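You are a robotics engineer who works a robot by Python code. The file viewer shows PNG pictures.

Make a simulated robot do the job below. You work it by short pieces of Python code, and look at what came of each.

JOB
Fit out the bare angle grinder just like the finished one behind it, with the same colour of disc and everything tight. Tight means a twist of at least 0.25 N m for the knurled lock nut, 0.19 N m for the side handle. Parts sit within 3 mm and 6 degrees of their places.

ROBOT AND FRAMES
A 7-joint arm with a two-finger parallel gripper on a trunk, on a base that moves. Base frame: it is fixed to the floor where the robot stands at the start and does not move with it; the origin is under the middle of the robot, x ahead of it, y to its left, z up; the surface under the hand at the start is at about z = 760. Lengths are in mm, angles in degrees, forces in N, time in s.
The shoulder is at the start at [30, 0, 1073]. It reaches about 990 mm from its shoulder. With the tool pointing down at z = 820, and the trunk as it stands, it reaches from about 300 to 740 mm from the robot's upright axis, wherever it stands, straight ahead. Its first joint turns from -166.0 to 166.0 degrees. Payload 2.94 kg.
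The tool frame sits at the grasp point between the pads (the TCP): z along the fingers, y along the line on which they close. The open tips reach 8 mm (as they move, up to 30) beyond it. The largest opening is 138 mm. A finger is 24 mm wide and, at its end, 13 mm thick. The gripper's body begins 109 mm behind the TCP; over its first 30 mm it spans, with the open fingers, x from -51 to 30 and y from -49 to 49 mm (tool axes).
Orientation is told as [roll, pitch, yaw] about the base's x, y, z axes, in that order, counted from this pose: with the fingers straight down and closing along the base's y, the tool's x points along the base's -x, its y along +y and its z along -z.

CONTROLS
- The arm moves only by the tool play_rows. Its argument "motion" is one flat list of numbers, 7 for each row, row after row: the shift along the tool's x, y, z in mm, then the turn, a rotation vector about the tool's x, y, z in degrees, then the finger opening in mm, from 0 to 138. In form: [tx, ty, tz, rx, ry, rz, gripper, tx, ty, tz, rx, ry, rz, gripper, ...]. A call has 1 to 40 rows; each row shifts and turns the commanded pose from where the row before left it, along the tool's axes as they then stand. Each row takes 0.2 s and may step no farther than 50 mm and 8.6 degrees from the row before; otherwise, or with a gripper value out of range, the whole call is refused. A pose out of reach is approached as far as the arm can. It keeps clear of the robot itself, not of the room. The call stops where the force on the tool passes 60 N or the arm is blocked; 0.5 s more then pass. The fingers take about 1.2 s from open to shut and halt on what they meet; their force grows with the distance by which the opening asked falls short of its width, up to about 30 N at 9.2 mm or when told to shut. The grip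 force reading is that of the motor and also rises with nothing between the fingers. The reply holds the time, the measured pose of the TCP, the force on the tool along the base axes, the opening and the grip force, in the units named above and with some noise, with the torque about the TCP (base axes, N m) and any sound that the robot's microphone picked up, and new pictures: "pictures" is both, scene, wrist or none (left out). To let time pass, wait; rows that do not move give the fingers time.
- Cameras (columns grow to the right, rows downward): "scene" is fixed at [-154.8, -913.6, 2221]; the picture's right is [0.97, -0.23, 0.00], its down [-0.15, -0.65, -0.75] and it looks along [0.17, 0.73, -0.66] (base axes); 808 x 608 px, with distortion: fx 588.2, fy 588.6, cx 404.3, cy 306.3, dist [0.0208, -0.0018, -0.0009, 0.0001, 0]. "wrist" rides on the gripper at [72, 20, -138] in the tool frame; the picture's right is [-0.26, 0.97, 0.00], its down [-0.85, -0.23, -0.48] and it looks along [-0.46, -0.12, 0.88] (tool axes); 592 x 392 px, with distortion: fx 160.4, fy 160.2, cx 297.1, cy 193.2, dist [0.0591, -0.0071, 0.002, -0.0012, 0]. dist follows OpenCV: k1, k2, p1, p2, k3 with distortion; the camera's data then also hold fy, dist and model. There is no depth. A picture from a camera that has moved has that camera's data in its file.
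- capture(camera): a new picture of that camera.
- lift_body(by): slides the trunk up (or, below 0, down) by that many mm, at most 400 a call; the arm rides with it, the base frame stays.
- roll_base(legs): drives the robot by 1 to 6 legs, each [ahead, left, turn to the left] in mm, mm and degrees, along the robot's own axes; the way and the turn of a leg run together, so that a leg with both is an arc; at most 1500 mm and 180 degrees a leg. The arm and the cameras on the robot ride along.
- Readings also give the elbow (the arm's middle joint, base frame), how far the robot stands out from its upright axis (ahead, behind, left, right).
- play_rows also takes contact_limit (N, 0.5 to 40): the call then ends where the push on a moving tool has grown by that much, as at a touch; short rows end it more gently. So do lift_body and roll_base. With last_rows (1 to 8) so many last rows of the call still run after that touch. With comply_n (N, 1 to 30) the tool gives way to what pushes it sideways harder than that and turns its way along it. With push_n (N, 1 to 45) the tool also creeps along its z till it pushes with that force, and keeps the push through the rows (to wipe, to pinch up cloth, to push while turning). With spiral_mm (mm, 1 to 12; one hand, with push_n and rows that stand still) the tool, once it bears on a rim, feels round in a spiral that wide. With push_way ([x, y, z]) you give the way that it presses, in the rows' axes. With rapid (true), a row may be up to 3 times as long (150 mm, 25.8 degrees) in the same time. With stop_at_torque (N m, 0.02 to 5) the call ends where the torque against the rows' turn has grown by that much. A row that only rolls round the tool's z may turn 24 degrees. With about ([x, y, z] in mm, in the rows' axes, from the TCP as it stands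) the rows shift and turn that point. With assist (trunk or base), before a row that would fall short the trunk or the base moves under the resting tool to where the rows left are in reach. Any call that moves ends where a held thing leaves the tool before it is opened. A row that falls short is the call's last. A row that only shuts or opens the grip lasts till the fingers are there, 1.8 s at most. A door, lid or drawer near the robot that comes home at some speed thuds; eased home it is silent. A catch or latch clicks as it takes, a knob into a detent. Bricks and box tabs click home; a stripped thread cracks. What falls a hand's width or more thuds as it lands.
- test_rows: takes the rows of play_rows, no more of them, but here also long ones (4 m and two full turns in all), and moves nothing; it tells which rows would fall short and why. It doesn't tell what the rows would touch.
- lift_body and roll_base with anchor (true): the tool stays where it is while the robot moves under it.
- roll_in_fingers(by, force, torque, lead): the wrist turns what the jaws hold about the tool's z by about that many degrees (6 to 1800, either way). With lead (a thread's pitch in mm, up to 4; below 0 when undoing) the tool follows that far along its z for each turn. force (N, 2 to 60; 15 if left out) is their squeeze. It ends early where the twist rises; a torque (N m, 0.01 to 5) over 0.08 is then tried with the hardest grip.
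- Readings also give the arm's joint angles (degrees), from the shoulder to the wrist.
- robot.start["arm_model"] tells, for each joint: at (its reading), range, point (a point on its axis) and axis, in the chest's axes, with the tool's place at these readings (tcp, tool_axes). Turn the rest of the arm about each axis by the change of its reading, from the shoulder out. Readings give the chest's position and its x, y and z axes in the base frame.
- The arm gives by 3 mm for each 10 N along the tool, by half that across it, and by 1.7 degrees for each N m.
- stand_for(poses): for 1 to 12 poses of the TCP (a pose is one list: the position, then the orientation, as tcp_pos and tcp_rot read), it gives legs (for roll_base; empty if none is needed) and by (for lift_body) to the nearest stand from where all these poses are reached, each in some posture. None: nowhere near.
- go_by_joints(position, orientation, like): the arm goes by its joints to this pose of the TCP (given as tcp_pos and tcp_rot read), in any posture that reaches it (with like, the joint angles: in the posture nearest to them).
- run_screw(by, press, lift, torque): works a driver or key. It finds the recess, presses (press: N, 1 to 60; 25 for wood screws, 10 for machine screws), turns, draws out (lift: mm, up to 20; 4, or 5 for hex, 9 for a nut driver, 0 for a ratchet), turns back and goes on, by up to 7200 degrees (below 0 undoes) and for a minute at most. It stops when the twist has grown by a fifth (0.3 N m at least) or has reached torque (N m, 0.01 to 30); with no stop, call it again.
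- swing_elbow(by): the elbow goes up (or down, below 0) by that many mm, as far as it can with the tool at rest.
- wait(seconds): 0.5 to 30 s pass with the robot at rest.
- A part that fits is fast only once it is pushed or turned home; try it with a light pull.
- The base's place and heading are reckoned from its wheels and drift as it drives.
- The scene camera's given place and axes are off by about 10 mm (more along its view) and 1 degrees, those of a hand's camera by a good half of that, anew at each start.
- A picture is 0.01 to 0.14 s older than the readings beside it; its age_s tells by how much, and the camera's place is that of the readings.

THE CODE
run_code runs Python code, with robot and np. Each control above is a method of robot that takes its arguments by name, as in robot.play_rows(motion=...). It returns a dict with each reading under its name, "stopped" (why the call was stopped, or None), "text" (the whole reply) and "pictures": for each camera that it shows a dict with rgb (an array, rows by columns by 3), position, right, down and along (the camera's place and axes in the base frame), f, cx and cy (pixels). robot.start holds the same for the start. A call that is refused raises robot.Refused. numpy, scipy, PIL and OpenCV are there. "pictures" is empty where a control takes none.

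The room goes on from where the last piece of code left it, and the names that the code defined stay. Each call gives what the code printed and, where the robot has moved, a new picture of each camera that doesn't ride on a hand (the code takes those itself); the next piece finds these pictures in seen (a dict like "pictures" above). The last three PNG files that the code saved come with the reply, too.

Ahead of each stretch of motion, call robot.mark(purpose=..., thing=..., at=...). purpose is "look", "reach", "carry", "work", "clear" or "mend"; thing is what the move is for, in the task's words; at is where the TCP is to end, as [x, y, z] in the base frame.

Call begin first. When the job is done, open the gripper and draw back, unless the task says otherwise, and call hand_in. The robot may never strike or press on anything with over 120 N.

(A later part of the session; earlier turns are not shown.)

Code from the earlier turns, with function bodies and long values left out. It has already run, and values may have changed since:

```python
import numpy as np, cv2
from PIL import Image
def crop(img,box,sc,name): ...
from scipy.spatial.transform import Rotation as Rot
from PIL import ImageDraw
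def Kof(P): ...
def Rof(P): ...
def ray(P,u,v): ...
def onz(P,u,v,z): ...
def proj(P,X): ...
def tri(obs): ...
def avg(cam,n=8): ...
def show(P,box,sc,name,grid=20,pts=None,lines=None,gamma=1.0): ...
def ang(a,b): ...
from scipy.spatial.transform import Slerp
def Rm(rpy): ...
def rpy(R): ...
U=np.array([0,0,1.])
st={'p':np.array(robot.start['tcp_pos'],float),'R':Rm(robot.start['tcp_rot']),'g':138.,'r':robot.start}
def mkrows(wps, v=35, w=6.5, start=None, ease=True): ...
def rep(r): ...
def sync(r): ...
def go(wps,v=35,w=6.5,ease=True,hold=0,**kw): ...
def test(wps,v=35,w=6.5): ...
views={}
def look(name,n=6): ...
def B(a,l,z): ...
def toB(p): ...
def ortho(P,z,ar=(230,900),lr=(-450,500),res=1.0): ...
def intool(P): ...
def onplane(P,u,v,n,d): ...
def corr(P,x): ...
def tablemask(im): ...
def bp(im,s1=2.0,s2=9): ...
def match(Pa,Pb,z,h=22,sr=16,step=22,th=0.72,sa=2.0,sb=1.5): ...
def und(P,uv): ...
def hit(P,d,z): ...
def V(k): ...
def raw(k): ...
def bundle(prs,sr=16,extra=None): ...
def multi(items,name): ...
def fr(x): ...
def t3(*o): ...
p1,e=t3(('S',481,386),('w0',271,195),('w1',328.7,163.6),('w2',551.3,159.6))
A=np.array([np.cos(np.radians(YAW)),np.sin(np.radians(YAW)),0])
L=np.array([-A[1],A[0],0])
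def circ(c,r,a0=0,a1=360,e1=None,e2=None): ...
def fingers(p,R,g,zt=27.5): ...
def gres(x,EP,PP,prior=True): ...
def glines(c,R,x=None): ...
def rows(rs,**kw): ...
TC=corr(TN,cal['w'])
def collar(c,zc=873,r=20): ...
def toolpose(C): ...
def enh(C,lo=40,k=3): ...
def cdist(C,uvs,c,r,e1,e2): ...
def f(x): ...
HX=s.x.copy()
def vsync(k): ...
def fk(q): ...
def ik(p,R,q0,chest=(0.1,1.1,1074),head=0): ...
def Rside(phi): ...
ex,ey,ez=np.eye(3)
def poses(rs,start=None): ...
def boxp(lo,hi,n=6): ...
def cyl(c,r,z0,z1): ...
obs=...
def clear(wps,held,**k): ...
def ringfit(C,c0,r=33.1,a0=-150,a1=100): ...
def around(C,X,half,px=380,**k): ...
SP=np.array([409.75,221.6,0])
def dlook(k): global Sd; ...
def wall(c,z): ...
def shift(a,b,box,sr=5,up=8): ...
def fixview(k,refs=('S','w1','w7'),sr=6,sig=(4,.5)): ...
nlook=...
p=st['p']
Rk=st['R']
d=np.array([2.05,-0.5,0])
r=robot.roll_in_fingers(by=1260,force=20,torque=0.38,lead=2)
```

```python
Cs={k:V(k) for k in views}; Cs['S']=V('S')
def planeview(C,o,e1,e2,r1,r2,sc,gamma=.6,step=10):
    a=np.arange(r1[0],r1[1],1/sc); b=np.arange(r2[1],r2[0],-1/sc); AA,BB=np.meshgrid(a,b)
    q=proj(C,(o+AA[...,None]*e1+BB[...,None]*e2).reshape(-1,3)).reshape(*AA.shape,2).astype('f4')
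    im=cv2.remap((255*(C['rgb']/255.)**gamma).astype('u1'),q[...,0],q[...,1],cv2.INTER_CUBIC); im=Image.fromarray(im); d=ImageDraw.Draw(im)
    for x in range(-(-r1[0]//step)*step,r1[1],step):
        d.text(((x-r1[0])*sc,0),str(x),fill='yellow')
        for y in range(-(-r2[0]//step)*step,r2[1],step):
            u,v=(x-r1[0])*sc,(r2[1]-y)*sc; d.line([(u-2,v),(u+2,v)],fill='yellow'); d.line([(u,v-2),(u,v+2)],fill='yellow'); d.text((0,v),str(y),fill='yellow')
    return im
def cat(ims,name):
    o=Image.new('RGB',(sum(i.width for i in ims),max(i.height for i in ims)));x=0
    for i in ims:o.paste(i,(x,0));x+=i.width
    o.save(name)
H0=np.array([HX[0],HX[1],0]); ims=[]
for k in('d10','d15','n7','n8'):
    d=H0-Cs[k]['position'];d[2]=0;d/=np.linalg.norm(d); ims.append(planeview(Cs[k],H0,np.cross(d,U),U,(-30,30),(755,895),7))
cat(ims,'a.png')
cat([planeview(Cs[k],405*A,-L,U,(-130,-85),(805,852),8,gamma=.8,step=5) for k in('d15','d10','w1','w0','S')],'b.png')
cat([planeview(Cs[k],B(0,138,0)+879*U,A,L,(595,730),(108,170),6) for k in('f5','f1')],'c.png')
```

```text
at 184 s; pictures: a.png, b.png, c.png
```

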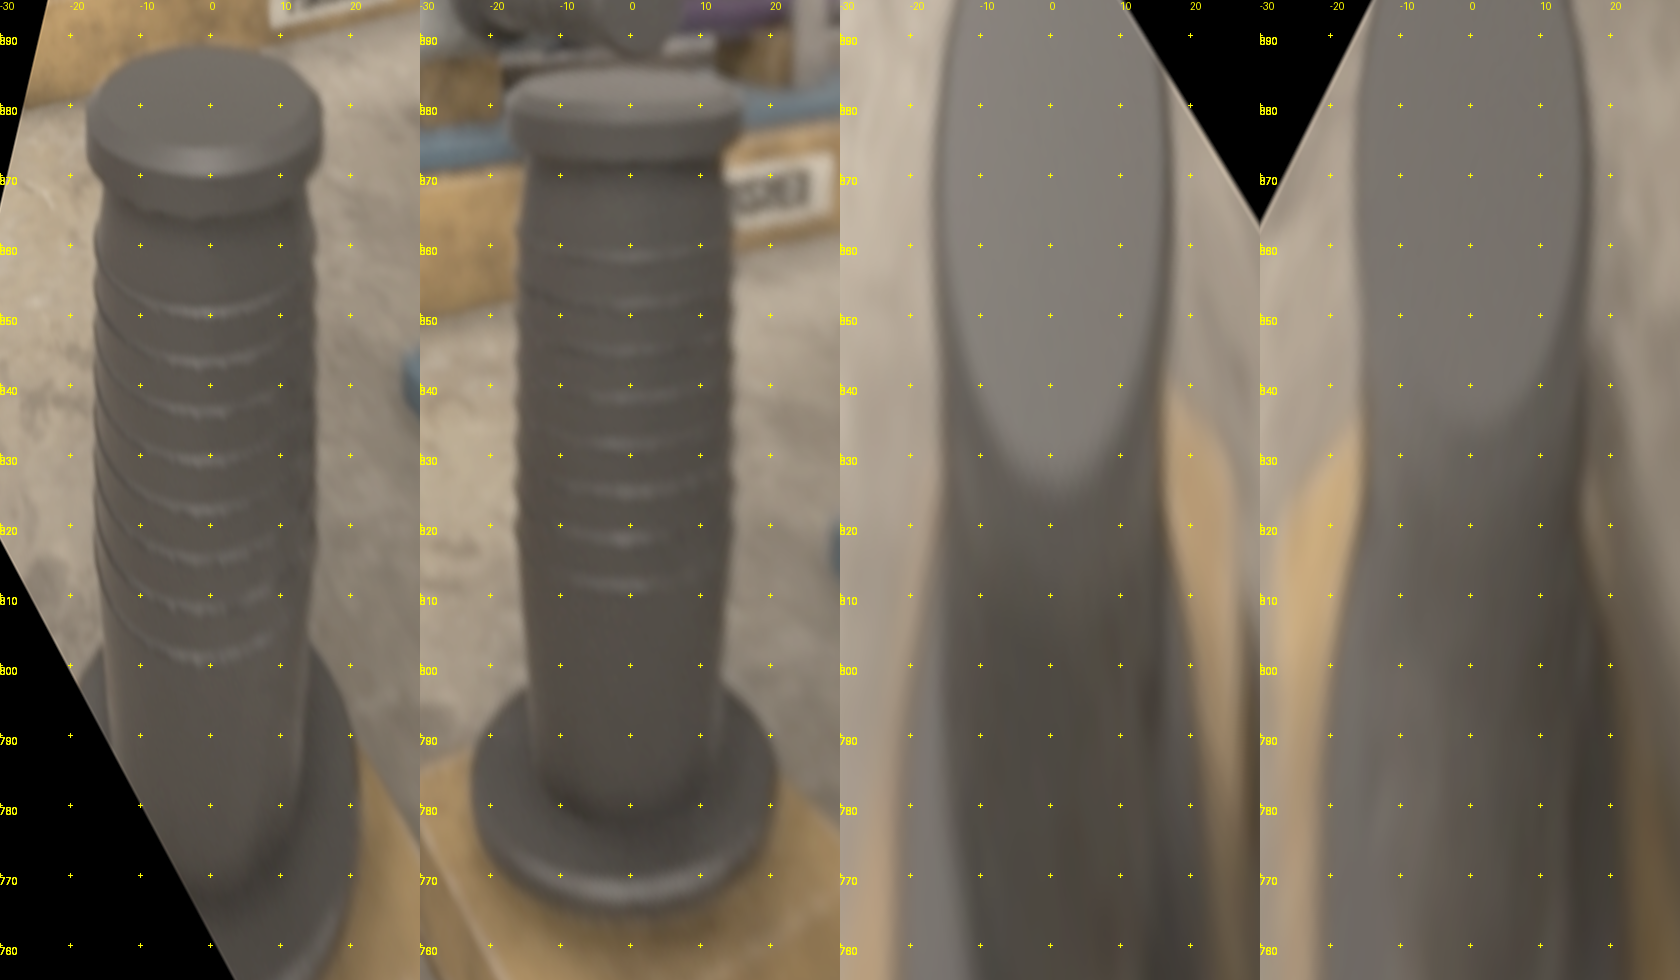

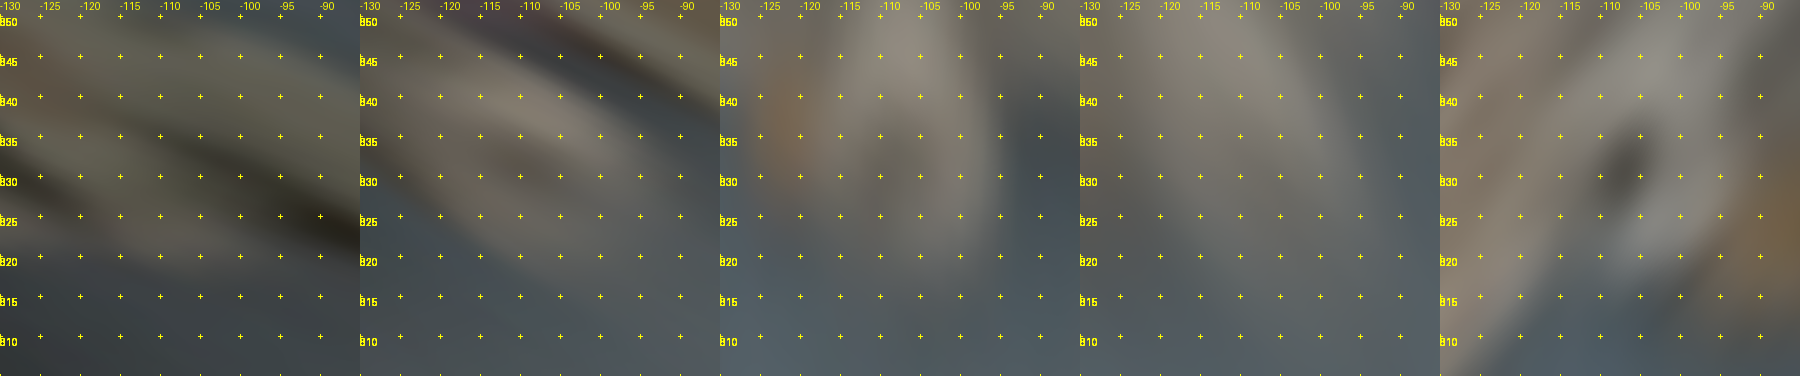

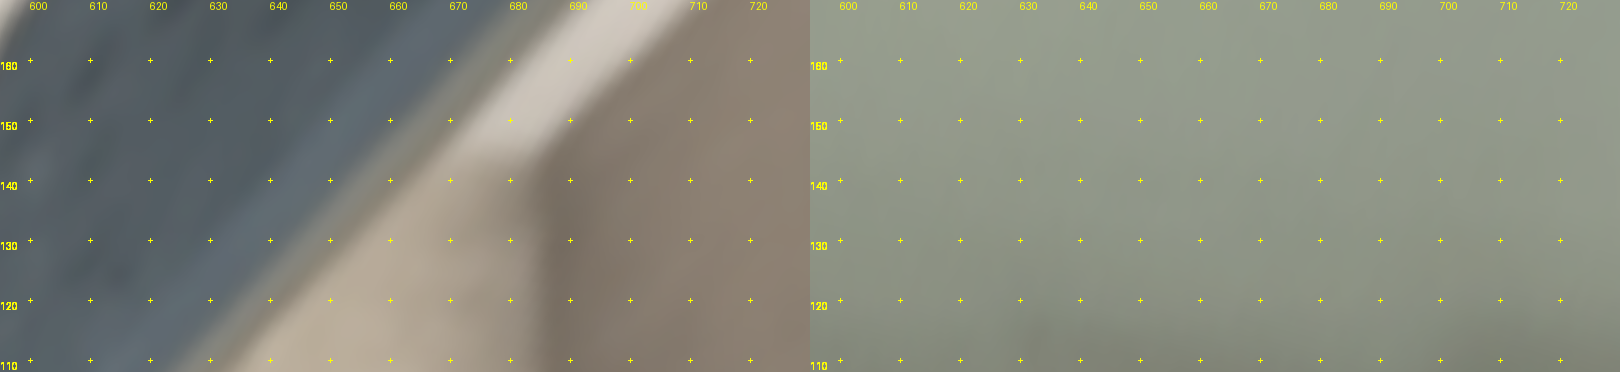

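```python
p=st['p'];Rk=st['R']; Rh=Rm([0,0,70])
robot.mark(purpose='reach',thing='side handle',at=(H0+854*U).tolist())
r=go([(p+24*U,Rm([0,0,-30]),60),((SP+H0)/2+950*U,Rm([0,0,20]),55),(H0+926*U,Rh,50)],v=20,w=8)
P=look('h1',8); fixview('h1',refs=('S','w1','w7','n5'),sr=10); vsync('h1'); print(st['p'],H0,rpy(st['R'])); C=V('h1')
multi([(C,(250,110,350,215),8,{'grid':10,'gamma':.6,'lines':[circ(H0+880*U,16.5),circ(H0+784*U,21.4)]})],'a.png')
RH=np.array([-L,-U,A]).T; print(np.linalg.det(RH),rpy(RH))
chest=np.array(r['chest position']); print(chest)
for a in (280,330): 
    o=ik(B(a,107,827),RH,np.array([-100,60,0,110,-85,90,90.]),chest); print(o[0],o[1],toB(o[2][[3,5]]))
sl=Slerp([0,1],Rot.from_matrix([Rh,RH]))
carry=[(H0+895*U,Rh,20),(B(400,235,905),sl(.15).as_matrix(),20),(B(300,170,880),sl(.65).as_matrix(),20),(B(280,107,827),RH,20)]
test([(H0+854*U,Rh,50)]+carry+[(B(332,107,827),RH,20)],v=30,w=7.5)
```

```text
t 187.7 stop: None | pos [379.6, 343.3, 925.8] rot [-0.1, 0.1, 69.7] F [0.9, 0.1, 0.2] T [0.01, -0.01, -0.01] grip 49.0 0.1 q [-55.4, 37.7, 19.8, 83.4, -13.8, 61.3, 8.4]
   > joints allow a turn about the tool's z of: [200.0, -210.0]
h1 260 [ 3.14 -1.93 -1.69  0.04  0.11 -0.14] 0.13
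[376.12 343.21 926.29] [375.5 346.7   0. ] [-0.09  0.06 69.84]
1.0000000000000002 [-90.     0.   105.15]
[ 144.5 -178.9 1072.3]
[-114.47   68.23    9.56  118.29  -76.11   97.19   98.13] 0.0005322438406490877 [[  59.91  123.05 1174.39]
 [   8.    107.05  826.98]]
[-110.01   67.8     5.84  120.4   -82.22   94.32   98.73] 0.000492502583649569 [[  88.91  126.35 1176.72]
 [  58.    107.05  826.98]]
21 rows
every row is in reach
at 188 s; pictures: scene, a.png
```

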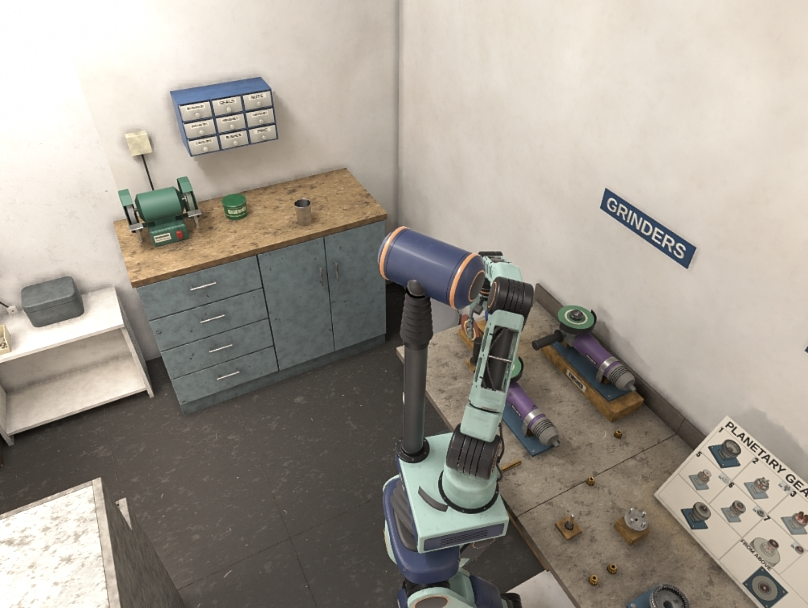

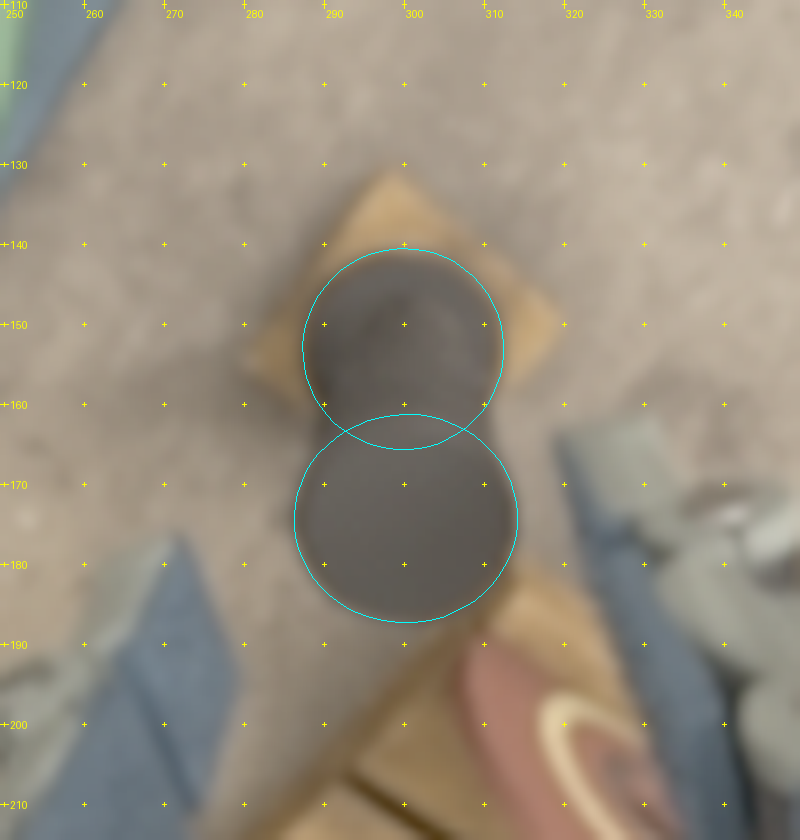

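```python
r=go([(H0+912*U,Rh,48),(H0+854*U,Rh,45)],v=16)
P=look('h2',8); fixview('h2',refs=('S','w1','w7','h1'),sr=10); vsync('h2'); e=st['R'].T@(H0+854*U-st['p']); print(e,rpy(st['R']))
r=rows(([[e[0]*.7,e[1]*.7,0,0,0,0,40]] if np.hypot(e[0],e[1])>.7 else [])+[[0,0,0,0,0,0,20]])
P=look('h3',8); fixview('h3',refs=('S','w1','w7','h1'),sr=10); vsync('h3'); print(st['R'].T@(H0+880*U-st['p']),st['R'].T@(H0+779*U-st['p']))
hl=[circ([0,0,-26],16.5,0,360,ex,ey),circ([0,0,70],21.4,0,360,ex,ey)]
multi([(dict(TC,rgb=views[k]['rgb']),(255,135,345,235),8,{'grid':10,'gamma':.6,'lines':hl}) for k in('h2','h3')],'a.png')
```

```text
t 189.5 stop: None | pos [378.8, 348.8, 853.8] rot [-0.1, 0.1, 69.6] F [-0.2, 1.5, 0.3] T [0.03, -0.02, 0.02] grip 46.0 0.0 q [-56.9, 44.0, 18.2, 85.3, -15.8, 53.3, 10.2]
   > joints allow a turn about the tool's z of: [210.0, -210.0]
h2 225 [ 2.04 -1.45 -1.19  0.06  0.08 -0.07] 0.09
[ 1.17 -1.44 -0.09] [-0.1   0.05 69.81]
t 190.2 stop: None | pos [380.1, 347.4, 853.9] rot [-0.1, 0.1, 69.6] F [-0.3, -0.6, -0.4] T [-0.03, 0.03, 0.0] grip 31.2 29.3 q [-56.7, 43.8, 18.2, 85.6, -15.8, 53.2, 10.1]
   > joints allow a turn about the tool's z of: [210.0, -210.0]
h3 249 [ 1.76 -1.82 -0.48  0.02  0.14 -0.03] 0.1
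[  0.1   -0.27 -26.07] [ 0.04 -0.1  74.92]
at 190 s; pictures: scene, a.png
```

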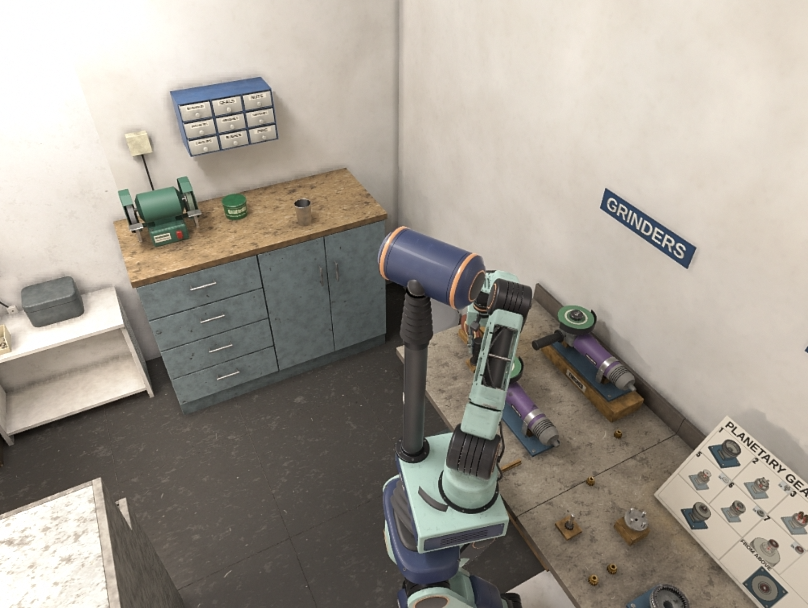

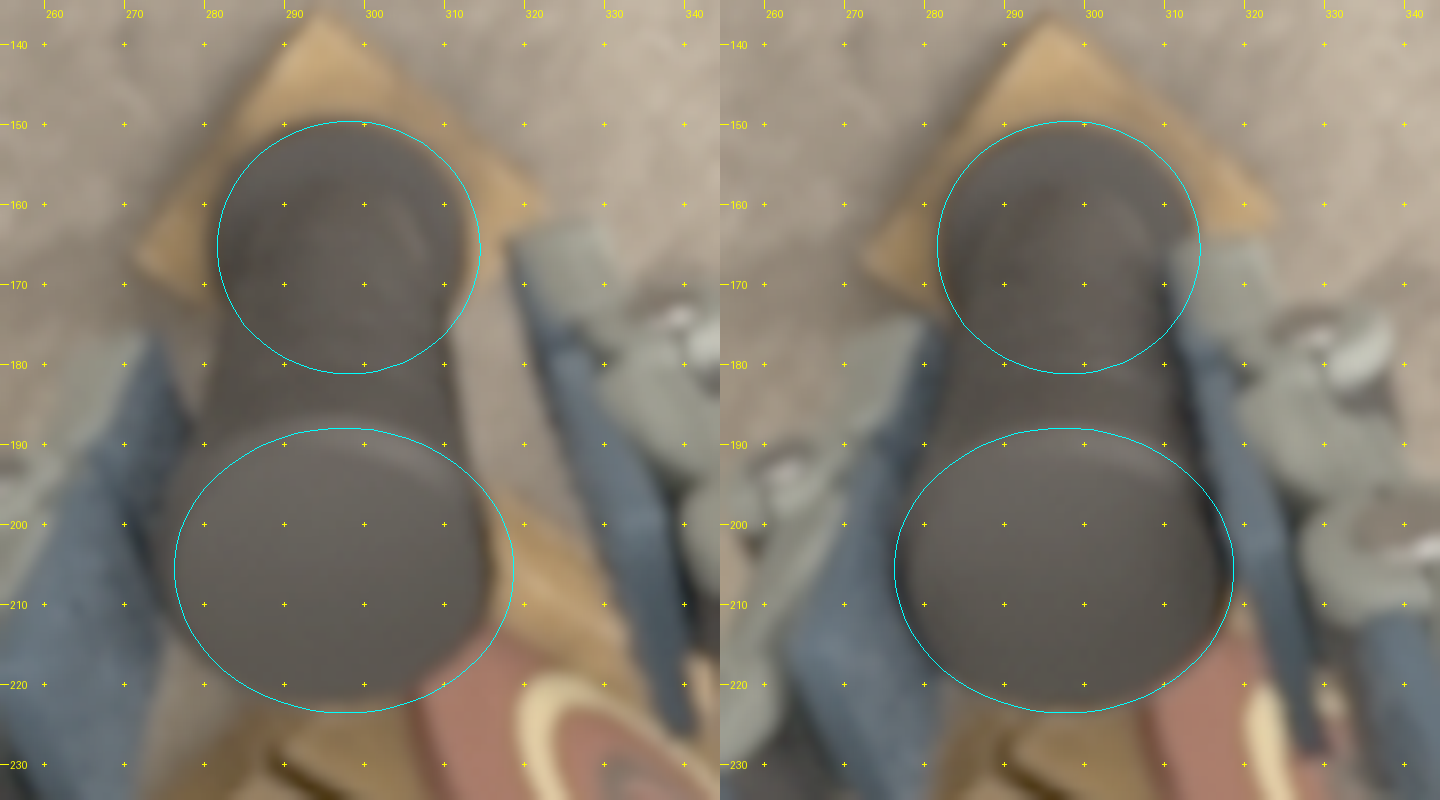

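```python
p=st['p']; sl=Slerp([0,1],Rot.from_matrix([st['R'],RH]))
wps=[(p+14*U,st['R'],20),(p+36*U,st['R'],20),(B(405,232,900),sl(.18).as_matrix(),20),(B(315,185,875),sl(.68).as_matrix(),20),(B(282,136,829),RH,20)]
held=boxp([-21,-21,60],[21,21,95],4); del obs['handle']; obs['stand']=boxp([428,211,760],[478,261,780])@np.array([A,L,U]); obs['head']=boxp([405,65,765],[495,160,860],10)@np.array([A,L,U])
clear(wps,held,v=24,w=7.5); print(min((held@R.T+q)[:,2].min() for q,R in poses(mkrows(wps,24,7.5))[4:]))
t=robot.test_rows(motion=[float(x) for x in mkrows(wps,24,7.5).ravel()])['text']; print(t)
if 'every row' in t:
    robot.mark(purpose='carry',thing='side handle',at=B(320,107,827).tolist())
    r=go(wps,v=24,w=7.5)
    P=look('h4',12); fixview('h4',refs=('S','w1','w7','w10'),sr=12); vsync('h4'); C=V('h4'); print(toB(st['p']),rpy(st['R']),toB(r['tcp_pos']))
    show(C,(0,0,592,392),2,'a.png',50)
    HO=B(406.8,107,827)
    multi([(C,(240,100,350,200),8,{'grid':10,'gamma':.7,'lines':[circ(HO,12,0,360,L,U),circ(SP+890.5*U,57.5),circ(SP+902*U,20)]}),(dict(TC,rgb=P['rgb']),(255,135,345,235),8,{'grid':10,'gamma':.6,'lines':hl})],'b.png')
```

```text
discs [49, 38]; guard [78, 49]; ref [135, 150]; disc [39, 33]; stand [76, 3]; head [44, 2]; 
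801.6136942880291
every row is in reach
t 194.6 stop: None | pos [240.4, 204.9, 827.9] rot [-90.1, 0.1, 105.5] F [-0.1, 0.0, -1.4] T [0.0, 0.0, 0.02] grip 31.2 30.3 q [-102.5, 70.7, 19.7, 114.5, -84.7, 108.3, 95.4]
   > joints allow a turn about the tool's z of: [30.0, -260.0]
h4 93 [ 0.49 -1.18 -1.95 -0.34 -0.06  0.16] 0.2
[283.51 134.68 827.49] [-90.03  -0.04 105.84] [285.59 134.95 827.9 ]
at 195 s; pictures: scene, a.png, b.png
```

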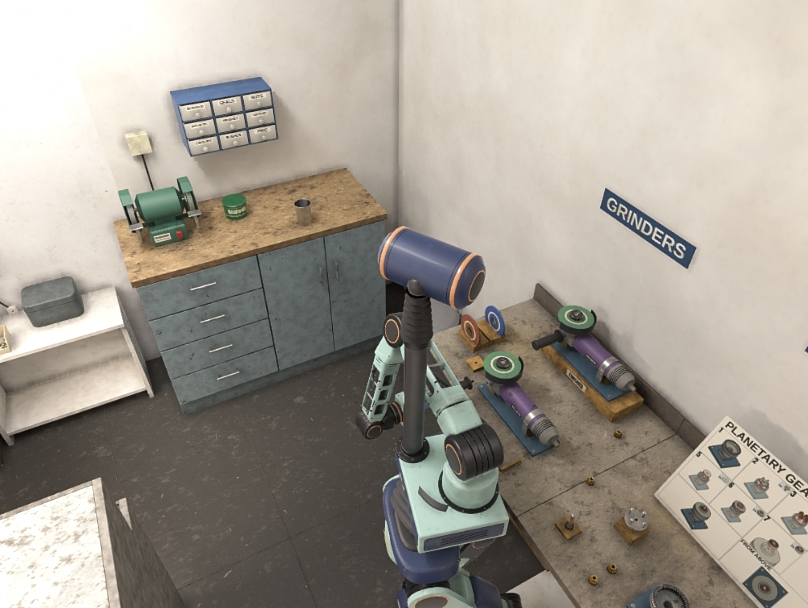

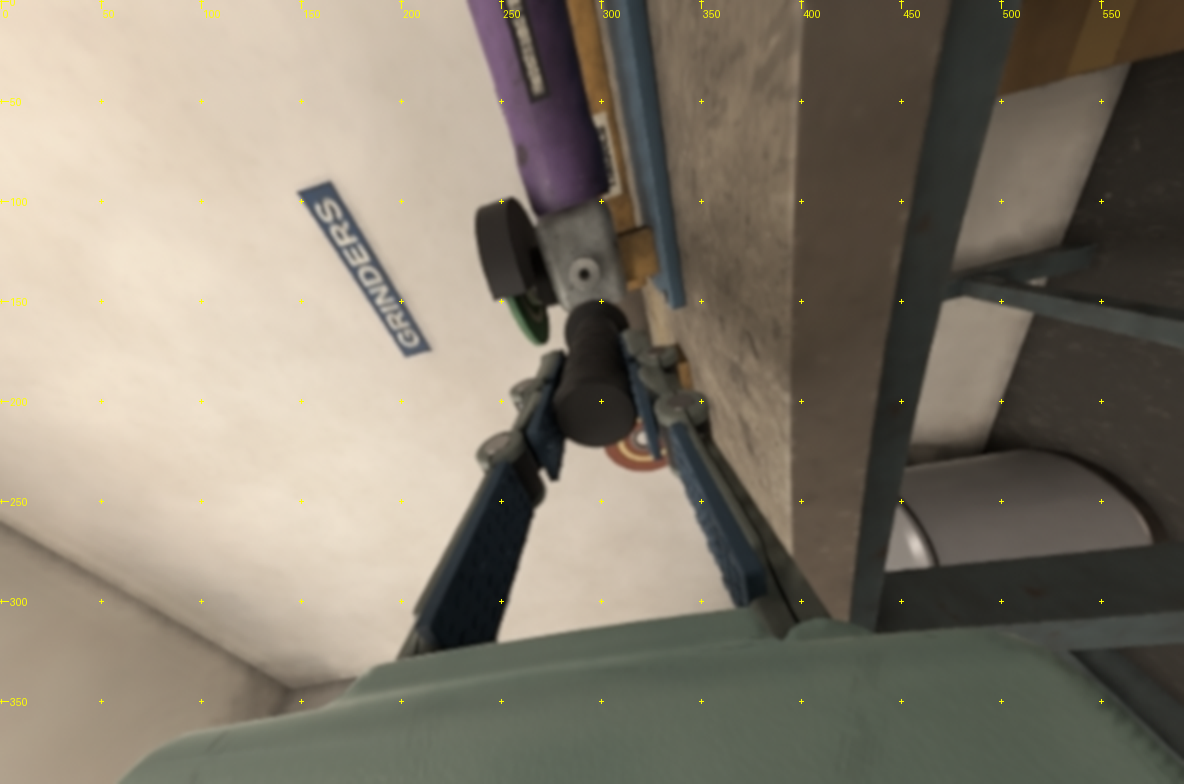

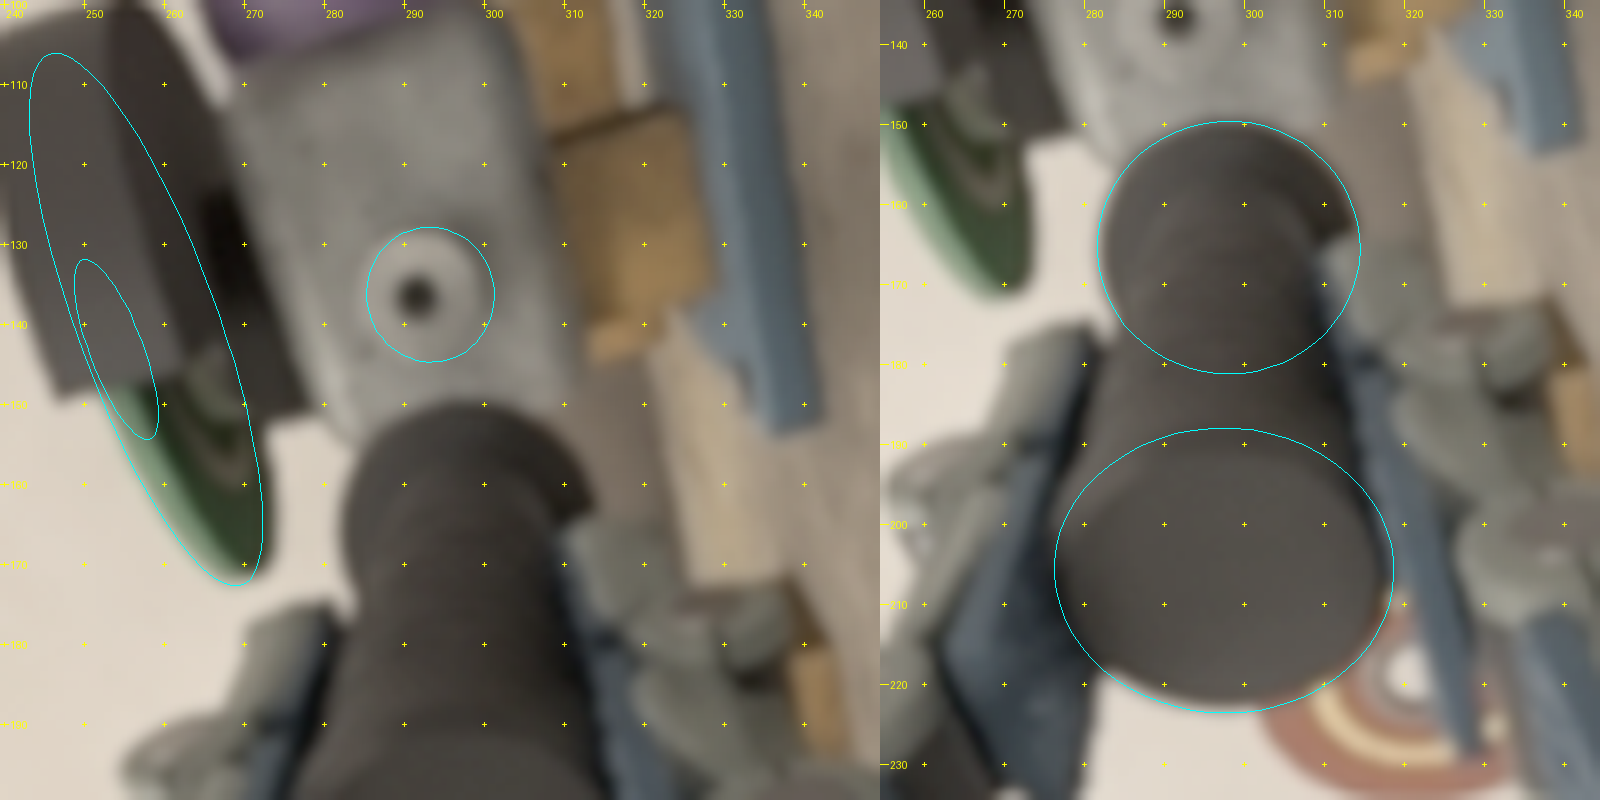

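```python
for a in (404,406,408): print(a,toB(onplane(C,291.6,136.5,A,a)),toB(onplane(V('S'),486.8,382.3,A,a)),toB(onplane(V('w1'),314,176,A,a)))
Sd=dict(V('S'),rgb=avg('scene',12)['rgb'])
ax=[st['p']+st['R']@[0,0,z] for z in (70,75,80,85,90,95)]
multi([(Sd,(450,355,505,405),14,{'grid':10,'gamma':.7,'pts':ax}),(Sd,(450,355,505,405),14,{'grid':10,'gamma':.7})],'a.png')
HO=onplane(C,291.6,136.5,A,405.8)
def Rroll(a): return RH@Rot.from_euler('z',a,degrees=True).as_matrix()
wps=[(st['p']*.65+.35*(HO-104*A),Rroll(-75),20),(st['p']*.3+.7*(HO-104*A),Rroll(-150),20),(HO-104*A,Rroll(-225),20)]
test(wps+[(HO-75*A,Rroll(-225),20)],w=8.4)
print(st['r']['elbow'])
```

```text
404 [404.   105.79 829.2 ] [404.   106.33 832.67] [404.   107.07 831.7 ]
406 [406.   106.1  829.37] [406.   108.71 829.22] [406.   106.79 826.93]
408 [408.   106.41 829.54] [408.   111.08 825.77] [408.   106.52 822.16]
30 rows
every row is in reach
[89.2, 157.5, 1160.8]
at 195 s; pictures: scene, a.png
```

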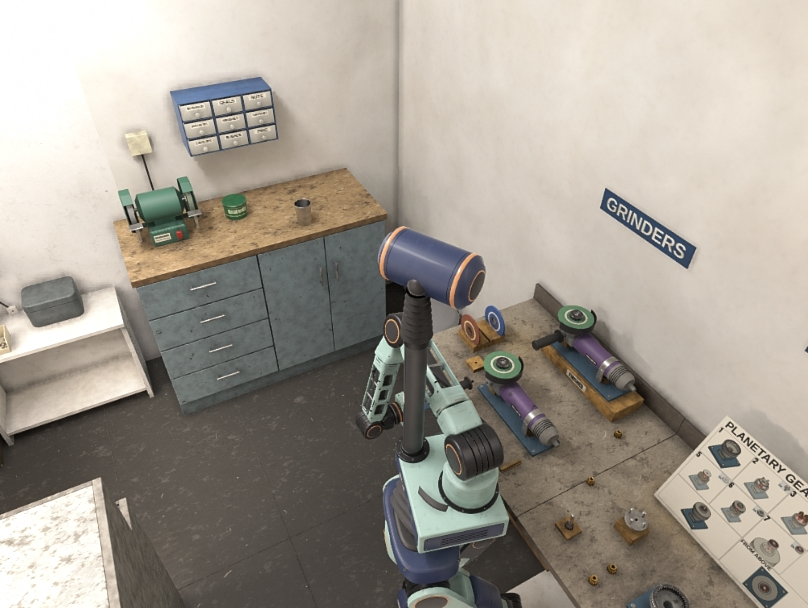

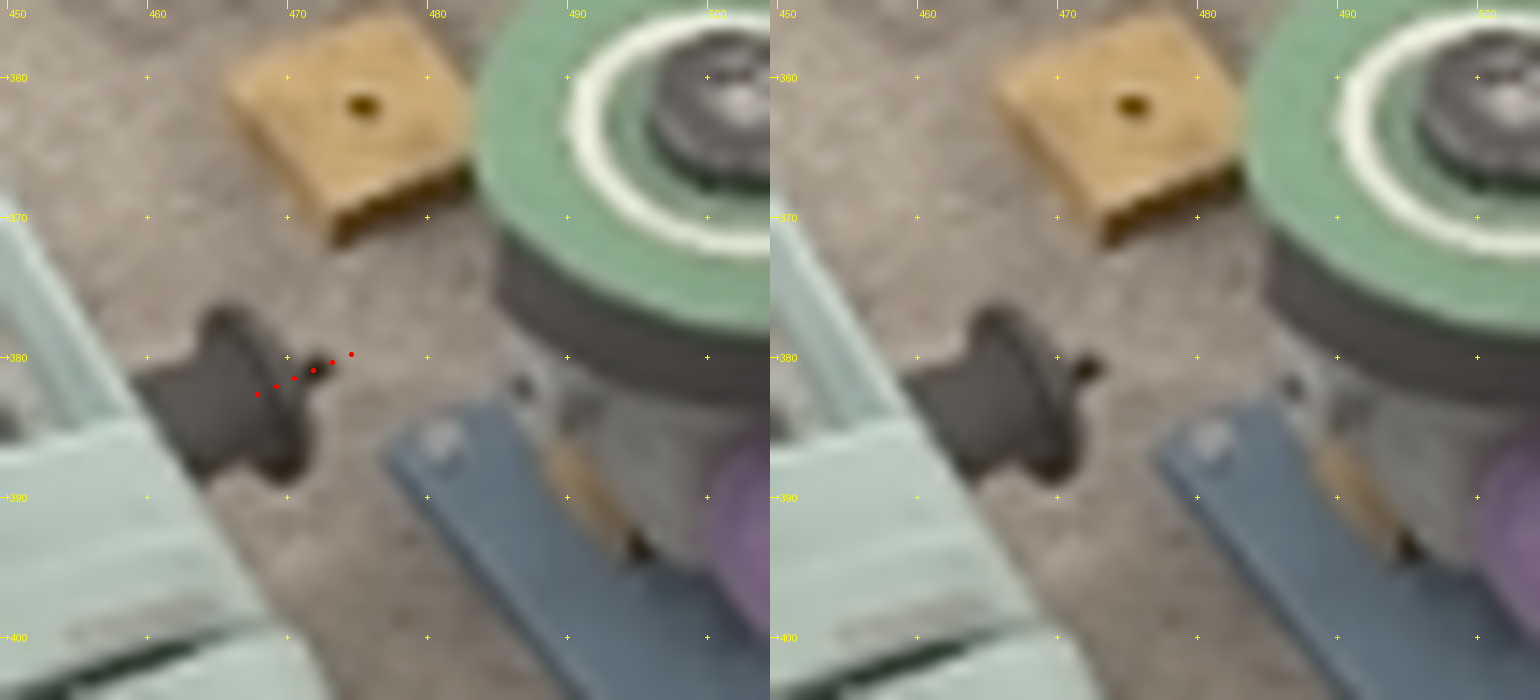

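```python
HO=B(405.3,106.5,829.3); pt=HO-97*A; p=st['p']
r=go([(p*.65+.35*pt,Rroll(-72),20),(p*.3+.7*pt,Rroll(-144),20),(pt,Rroll(-215),20)],w=8.4)
def hlook(k):
    global Sd
    P=look(k,12); fixview(k,refs=('S','w1','w7','w10'),sr=12); vsync(k); C=V(k)
    print('tip',toB(st['p']+st['R']@[0,0,88.5]),'by reading',toB(P['tcp']+P['R']@[0,0,88.5]),'axis',toB(st['R'][:,2])*57.3,'hole',toB(HO))
    Sd=dict(V('S'),rgb=avg('scene',10)['rgb'])
    multi([(C,(235,110,365,235),7,{'grid':10,'gamma':.6,'lines':[circ(HO,12,0,360,L,U),circ(SP+890.5*U,57.5),circ(SP+884.5*U,57.5)],'pts':[p1]}),(Sd,(460,360,510,410),14,{'grid':10,'gamma':.7,'pts':[HO-A*d for d in (0,10,20,30,40)]})],'a.png')
hlook('h5')
```

```text
t 200.6 stop: None | pos [273.1, 183.1, 830.8] rot [89.7, -34.9, -75.1] F [0.7, 0.3, -2.0] T [0.01, 0.04, -0.04] grip 31.2 29.9 q [-102.2, 69.2, 16.4, 120.1, -84.3, 104.3, -115.3]
   > joints allow a turn about the tool's z of: [40.0, -50.0]
h5 156 [-1.73 -1.48 -3.06  0.22  0.22  0.18] 0.21
tip [395.75 108.23 828.13] by reading [399.96 104.71 830.42] axis [57.3  -0.13 -0.02] hole [405.3 106.5 829.3]
at 201 s; pictures: scene, a.png
```

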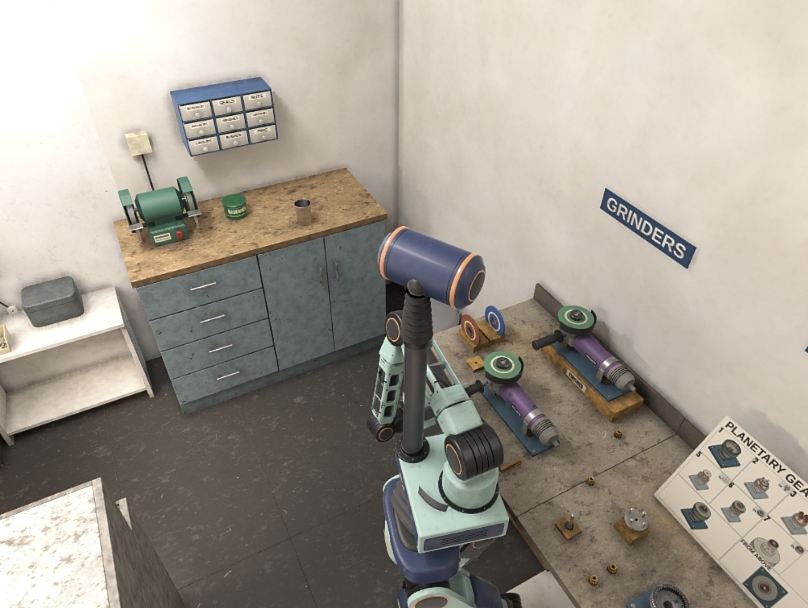

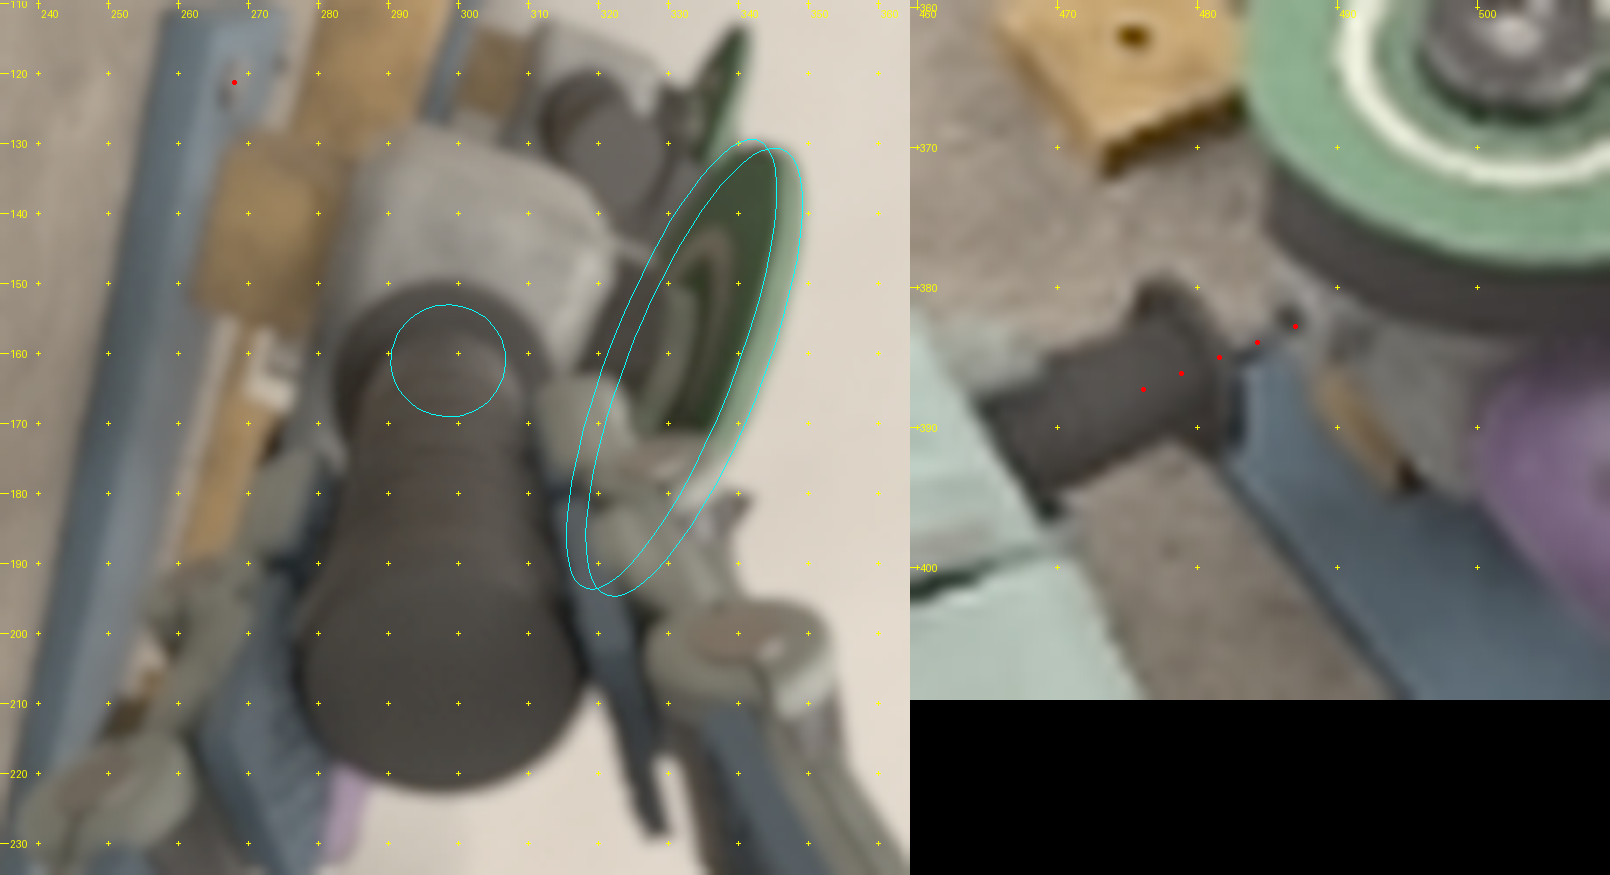

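```python
print(robot.test_rows(motion=[0,0,12,0,0,0,20]+[0,0,0.07,0,0,20,20]*12)['text'])
p=st['p'];Rk=st['R']; d=-1.2*L+1.1*U
r=go([(p+d+3*A,Rk,20),(p+d+17*A,Rk,20)],v=1.3,ease=False,contact_limit=3.5)
hlook('h6')
```

```text
every row is in reach
t 203.8 stop: stopped in row 14: the force on the tool changed by as much as was asked; the commanded pose now lies on the row's line, as far along as the tool got | pos [287.8, 185.0, 831.2] rot [90.0, -34.9, -75.3] F [-0.5, 0.3, -0.5] T [0.01, -0.05, 0.03] grip 31.2 29.9 q [-102.5, 68.5, 13.6, 120.8, -85.1, 102.0, -115.2]
   > joints allow a turn about the tool's z of: [40.0, -50.0]
   > stopped in row 14: the force on the tool changed by as much as was asked; the commanded pose now lies on the row's line, as far along as the tool got
h6 162 [-0.65 -1.88 -2.63  0.25  0.16  0.03] 0.18
tip [410.99 106.47 829.2 ] by reading [414.64 102.66 831.2 ] axis [57.3  -0.27  0.1 ] hole [405.3 106.5 829.3]
at 204 s; pictures: scene, a.png
```

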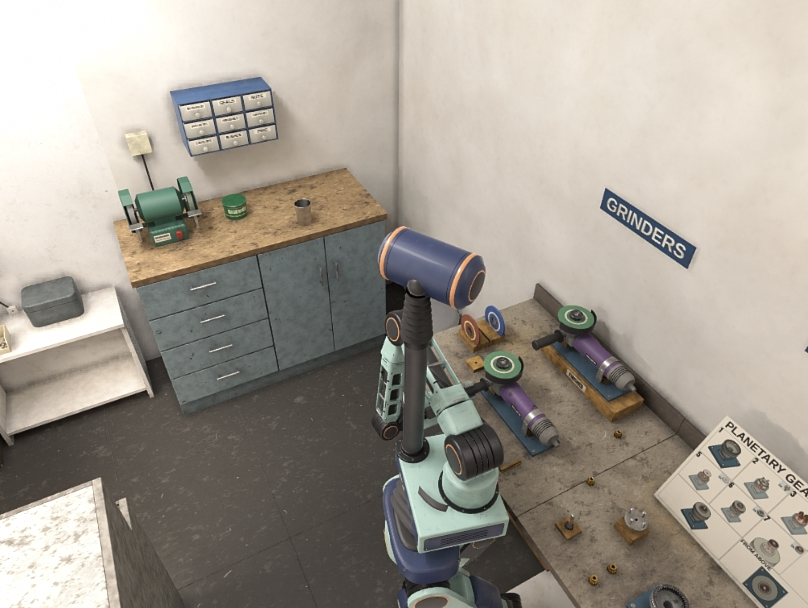

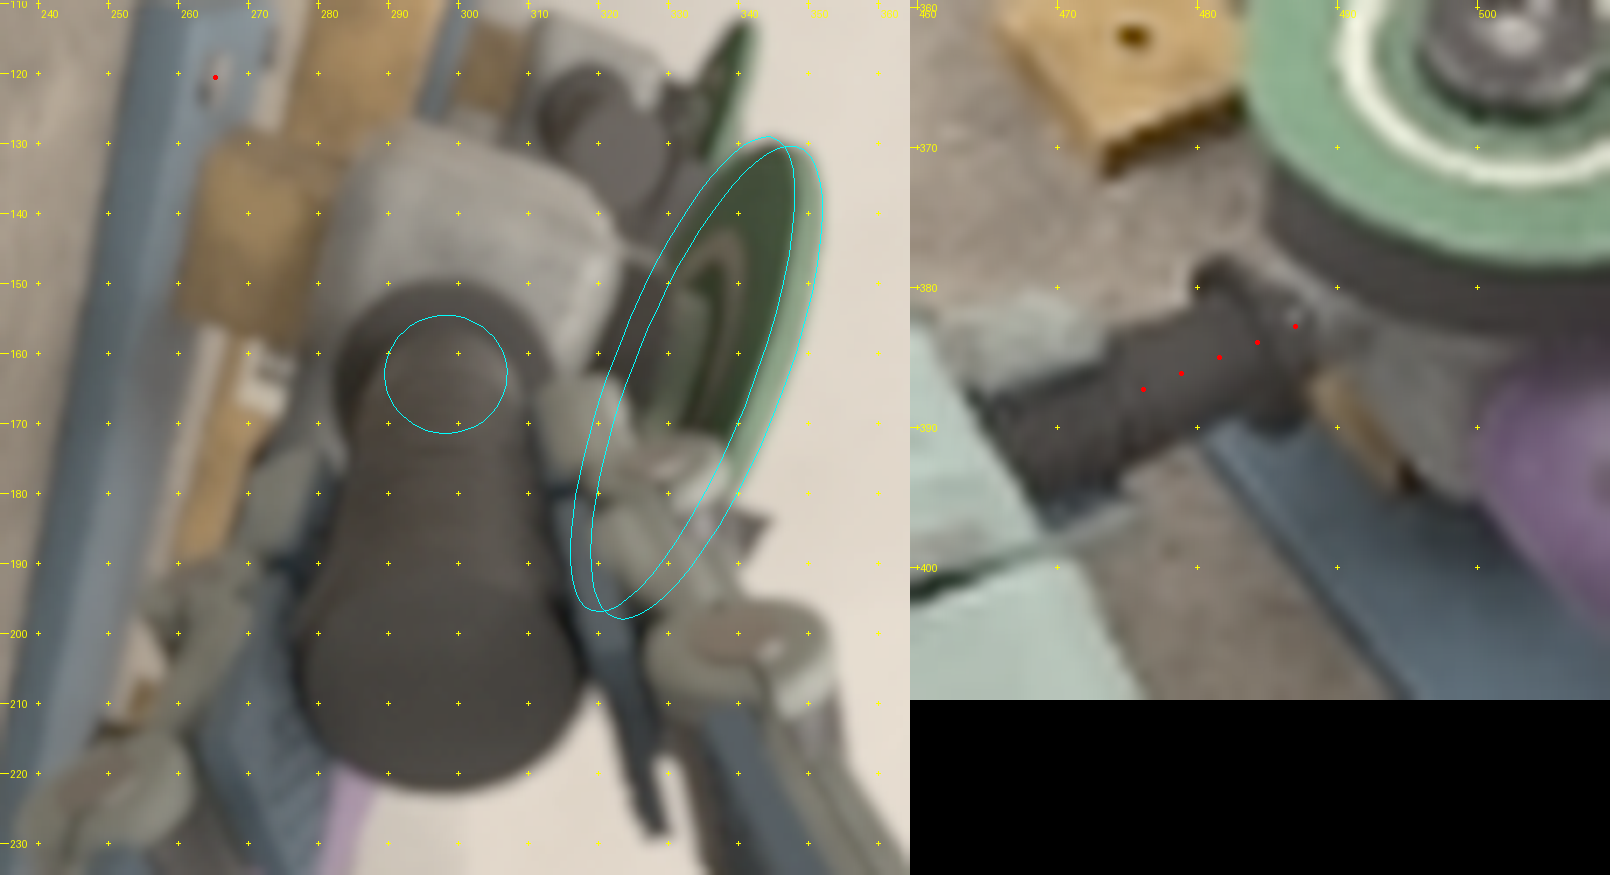

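```python
robot.mark(purpose='work',thing='side handle',at=(HO-75*A).tolist())
r=rows([[0,0,0.7,0,0,8,20]]+[[0,0,0.08,0,0,18,20]]*12+[[0,0,0.03,0,0,8,20]],stop_at_torque=0.2)
a0=toB(r['tcp_pos']); print(a0)
r=rows([[0,0,-0.8,0,0,0,20]]*4,contact_limit=5)
print(toB(r['tcp_pos'])-a0)
hlook('h7')
```

```text
t 207.0 stop: None | pos [287.7, 188.1, 830.1] rot [-89.7, -17.3, 104.9] F [-4.0, 3.1, -8.1] T [-0.03, -0.06, 0.28] grip 31.2 30.0 q [-102.8, 68.3, 13.2, 120.6, -85.2, 101.5, 116.5]
   > joints allow a turn about the tool's z of: [50.0, -280.0]
[326.86 106.37 830.1 ]
t 208.2 stop: stopped in row 3: the force on the tool changed by as much as was asked; the commanded pose now lies on the row's line, as far along as the tool got | pos [287.7, 188.1, 830.1] rot [-89.8, -17.7, 104.7] F [0.1, 3.4, -6.4] T [0.14, -0.36, -0.32] grip 31.2 29.7 q [-102.9, 68.3, 13.1, 120.7, -85.2, 101.4, 116.9]
   > joints allow a turn about the tool's z of: [30.0, -280.0]
   > stopped in row 3: the force on the tool changed by as much as was asked; the commanded pose now lies on the row's line, as far along as the tool got
[0. 0. 0.]
h7 144 [ 0.58 -0.35 -1.71 -0.32  0.07  0.29] 0.23
tip [412.87 106.3  828.53] by reading [415.36 105.77 829.81] axis [57.3   0.05 -0.22] hole [405.3 106.5 829.3]
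at 208 s; pictures: scene, a.png
```

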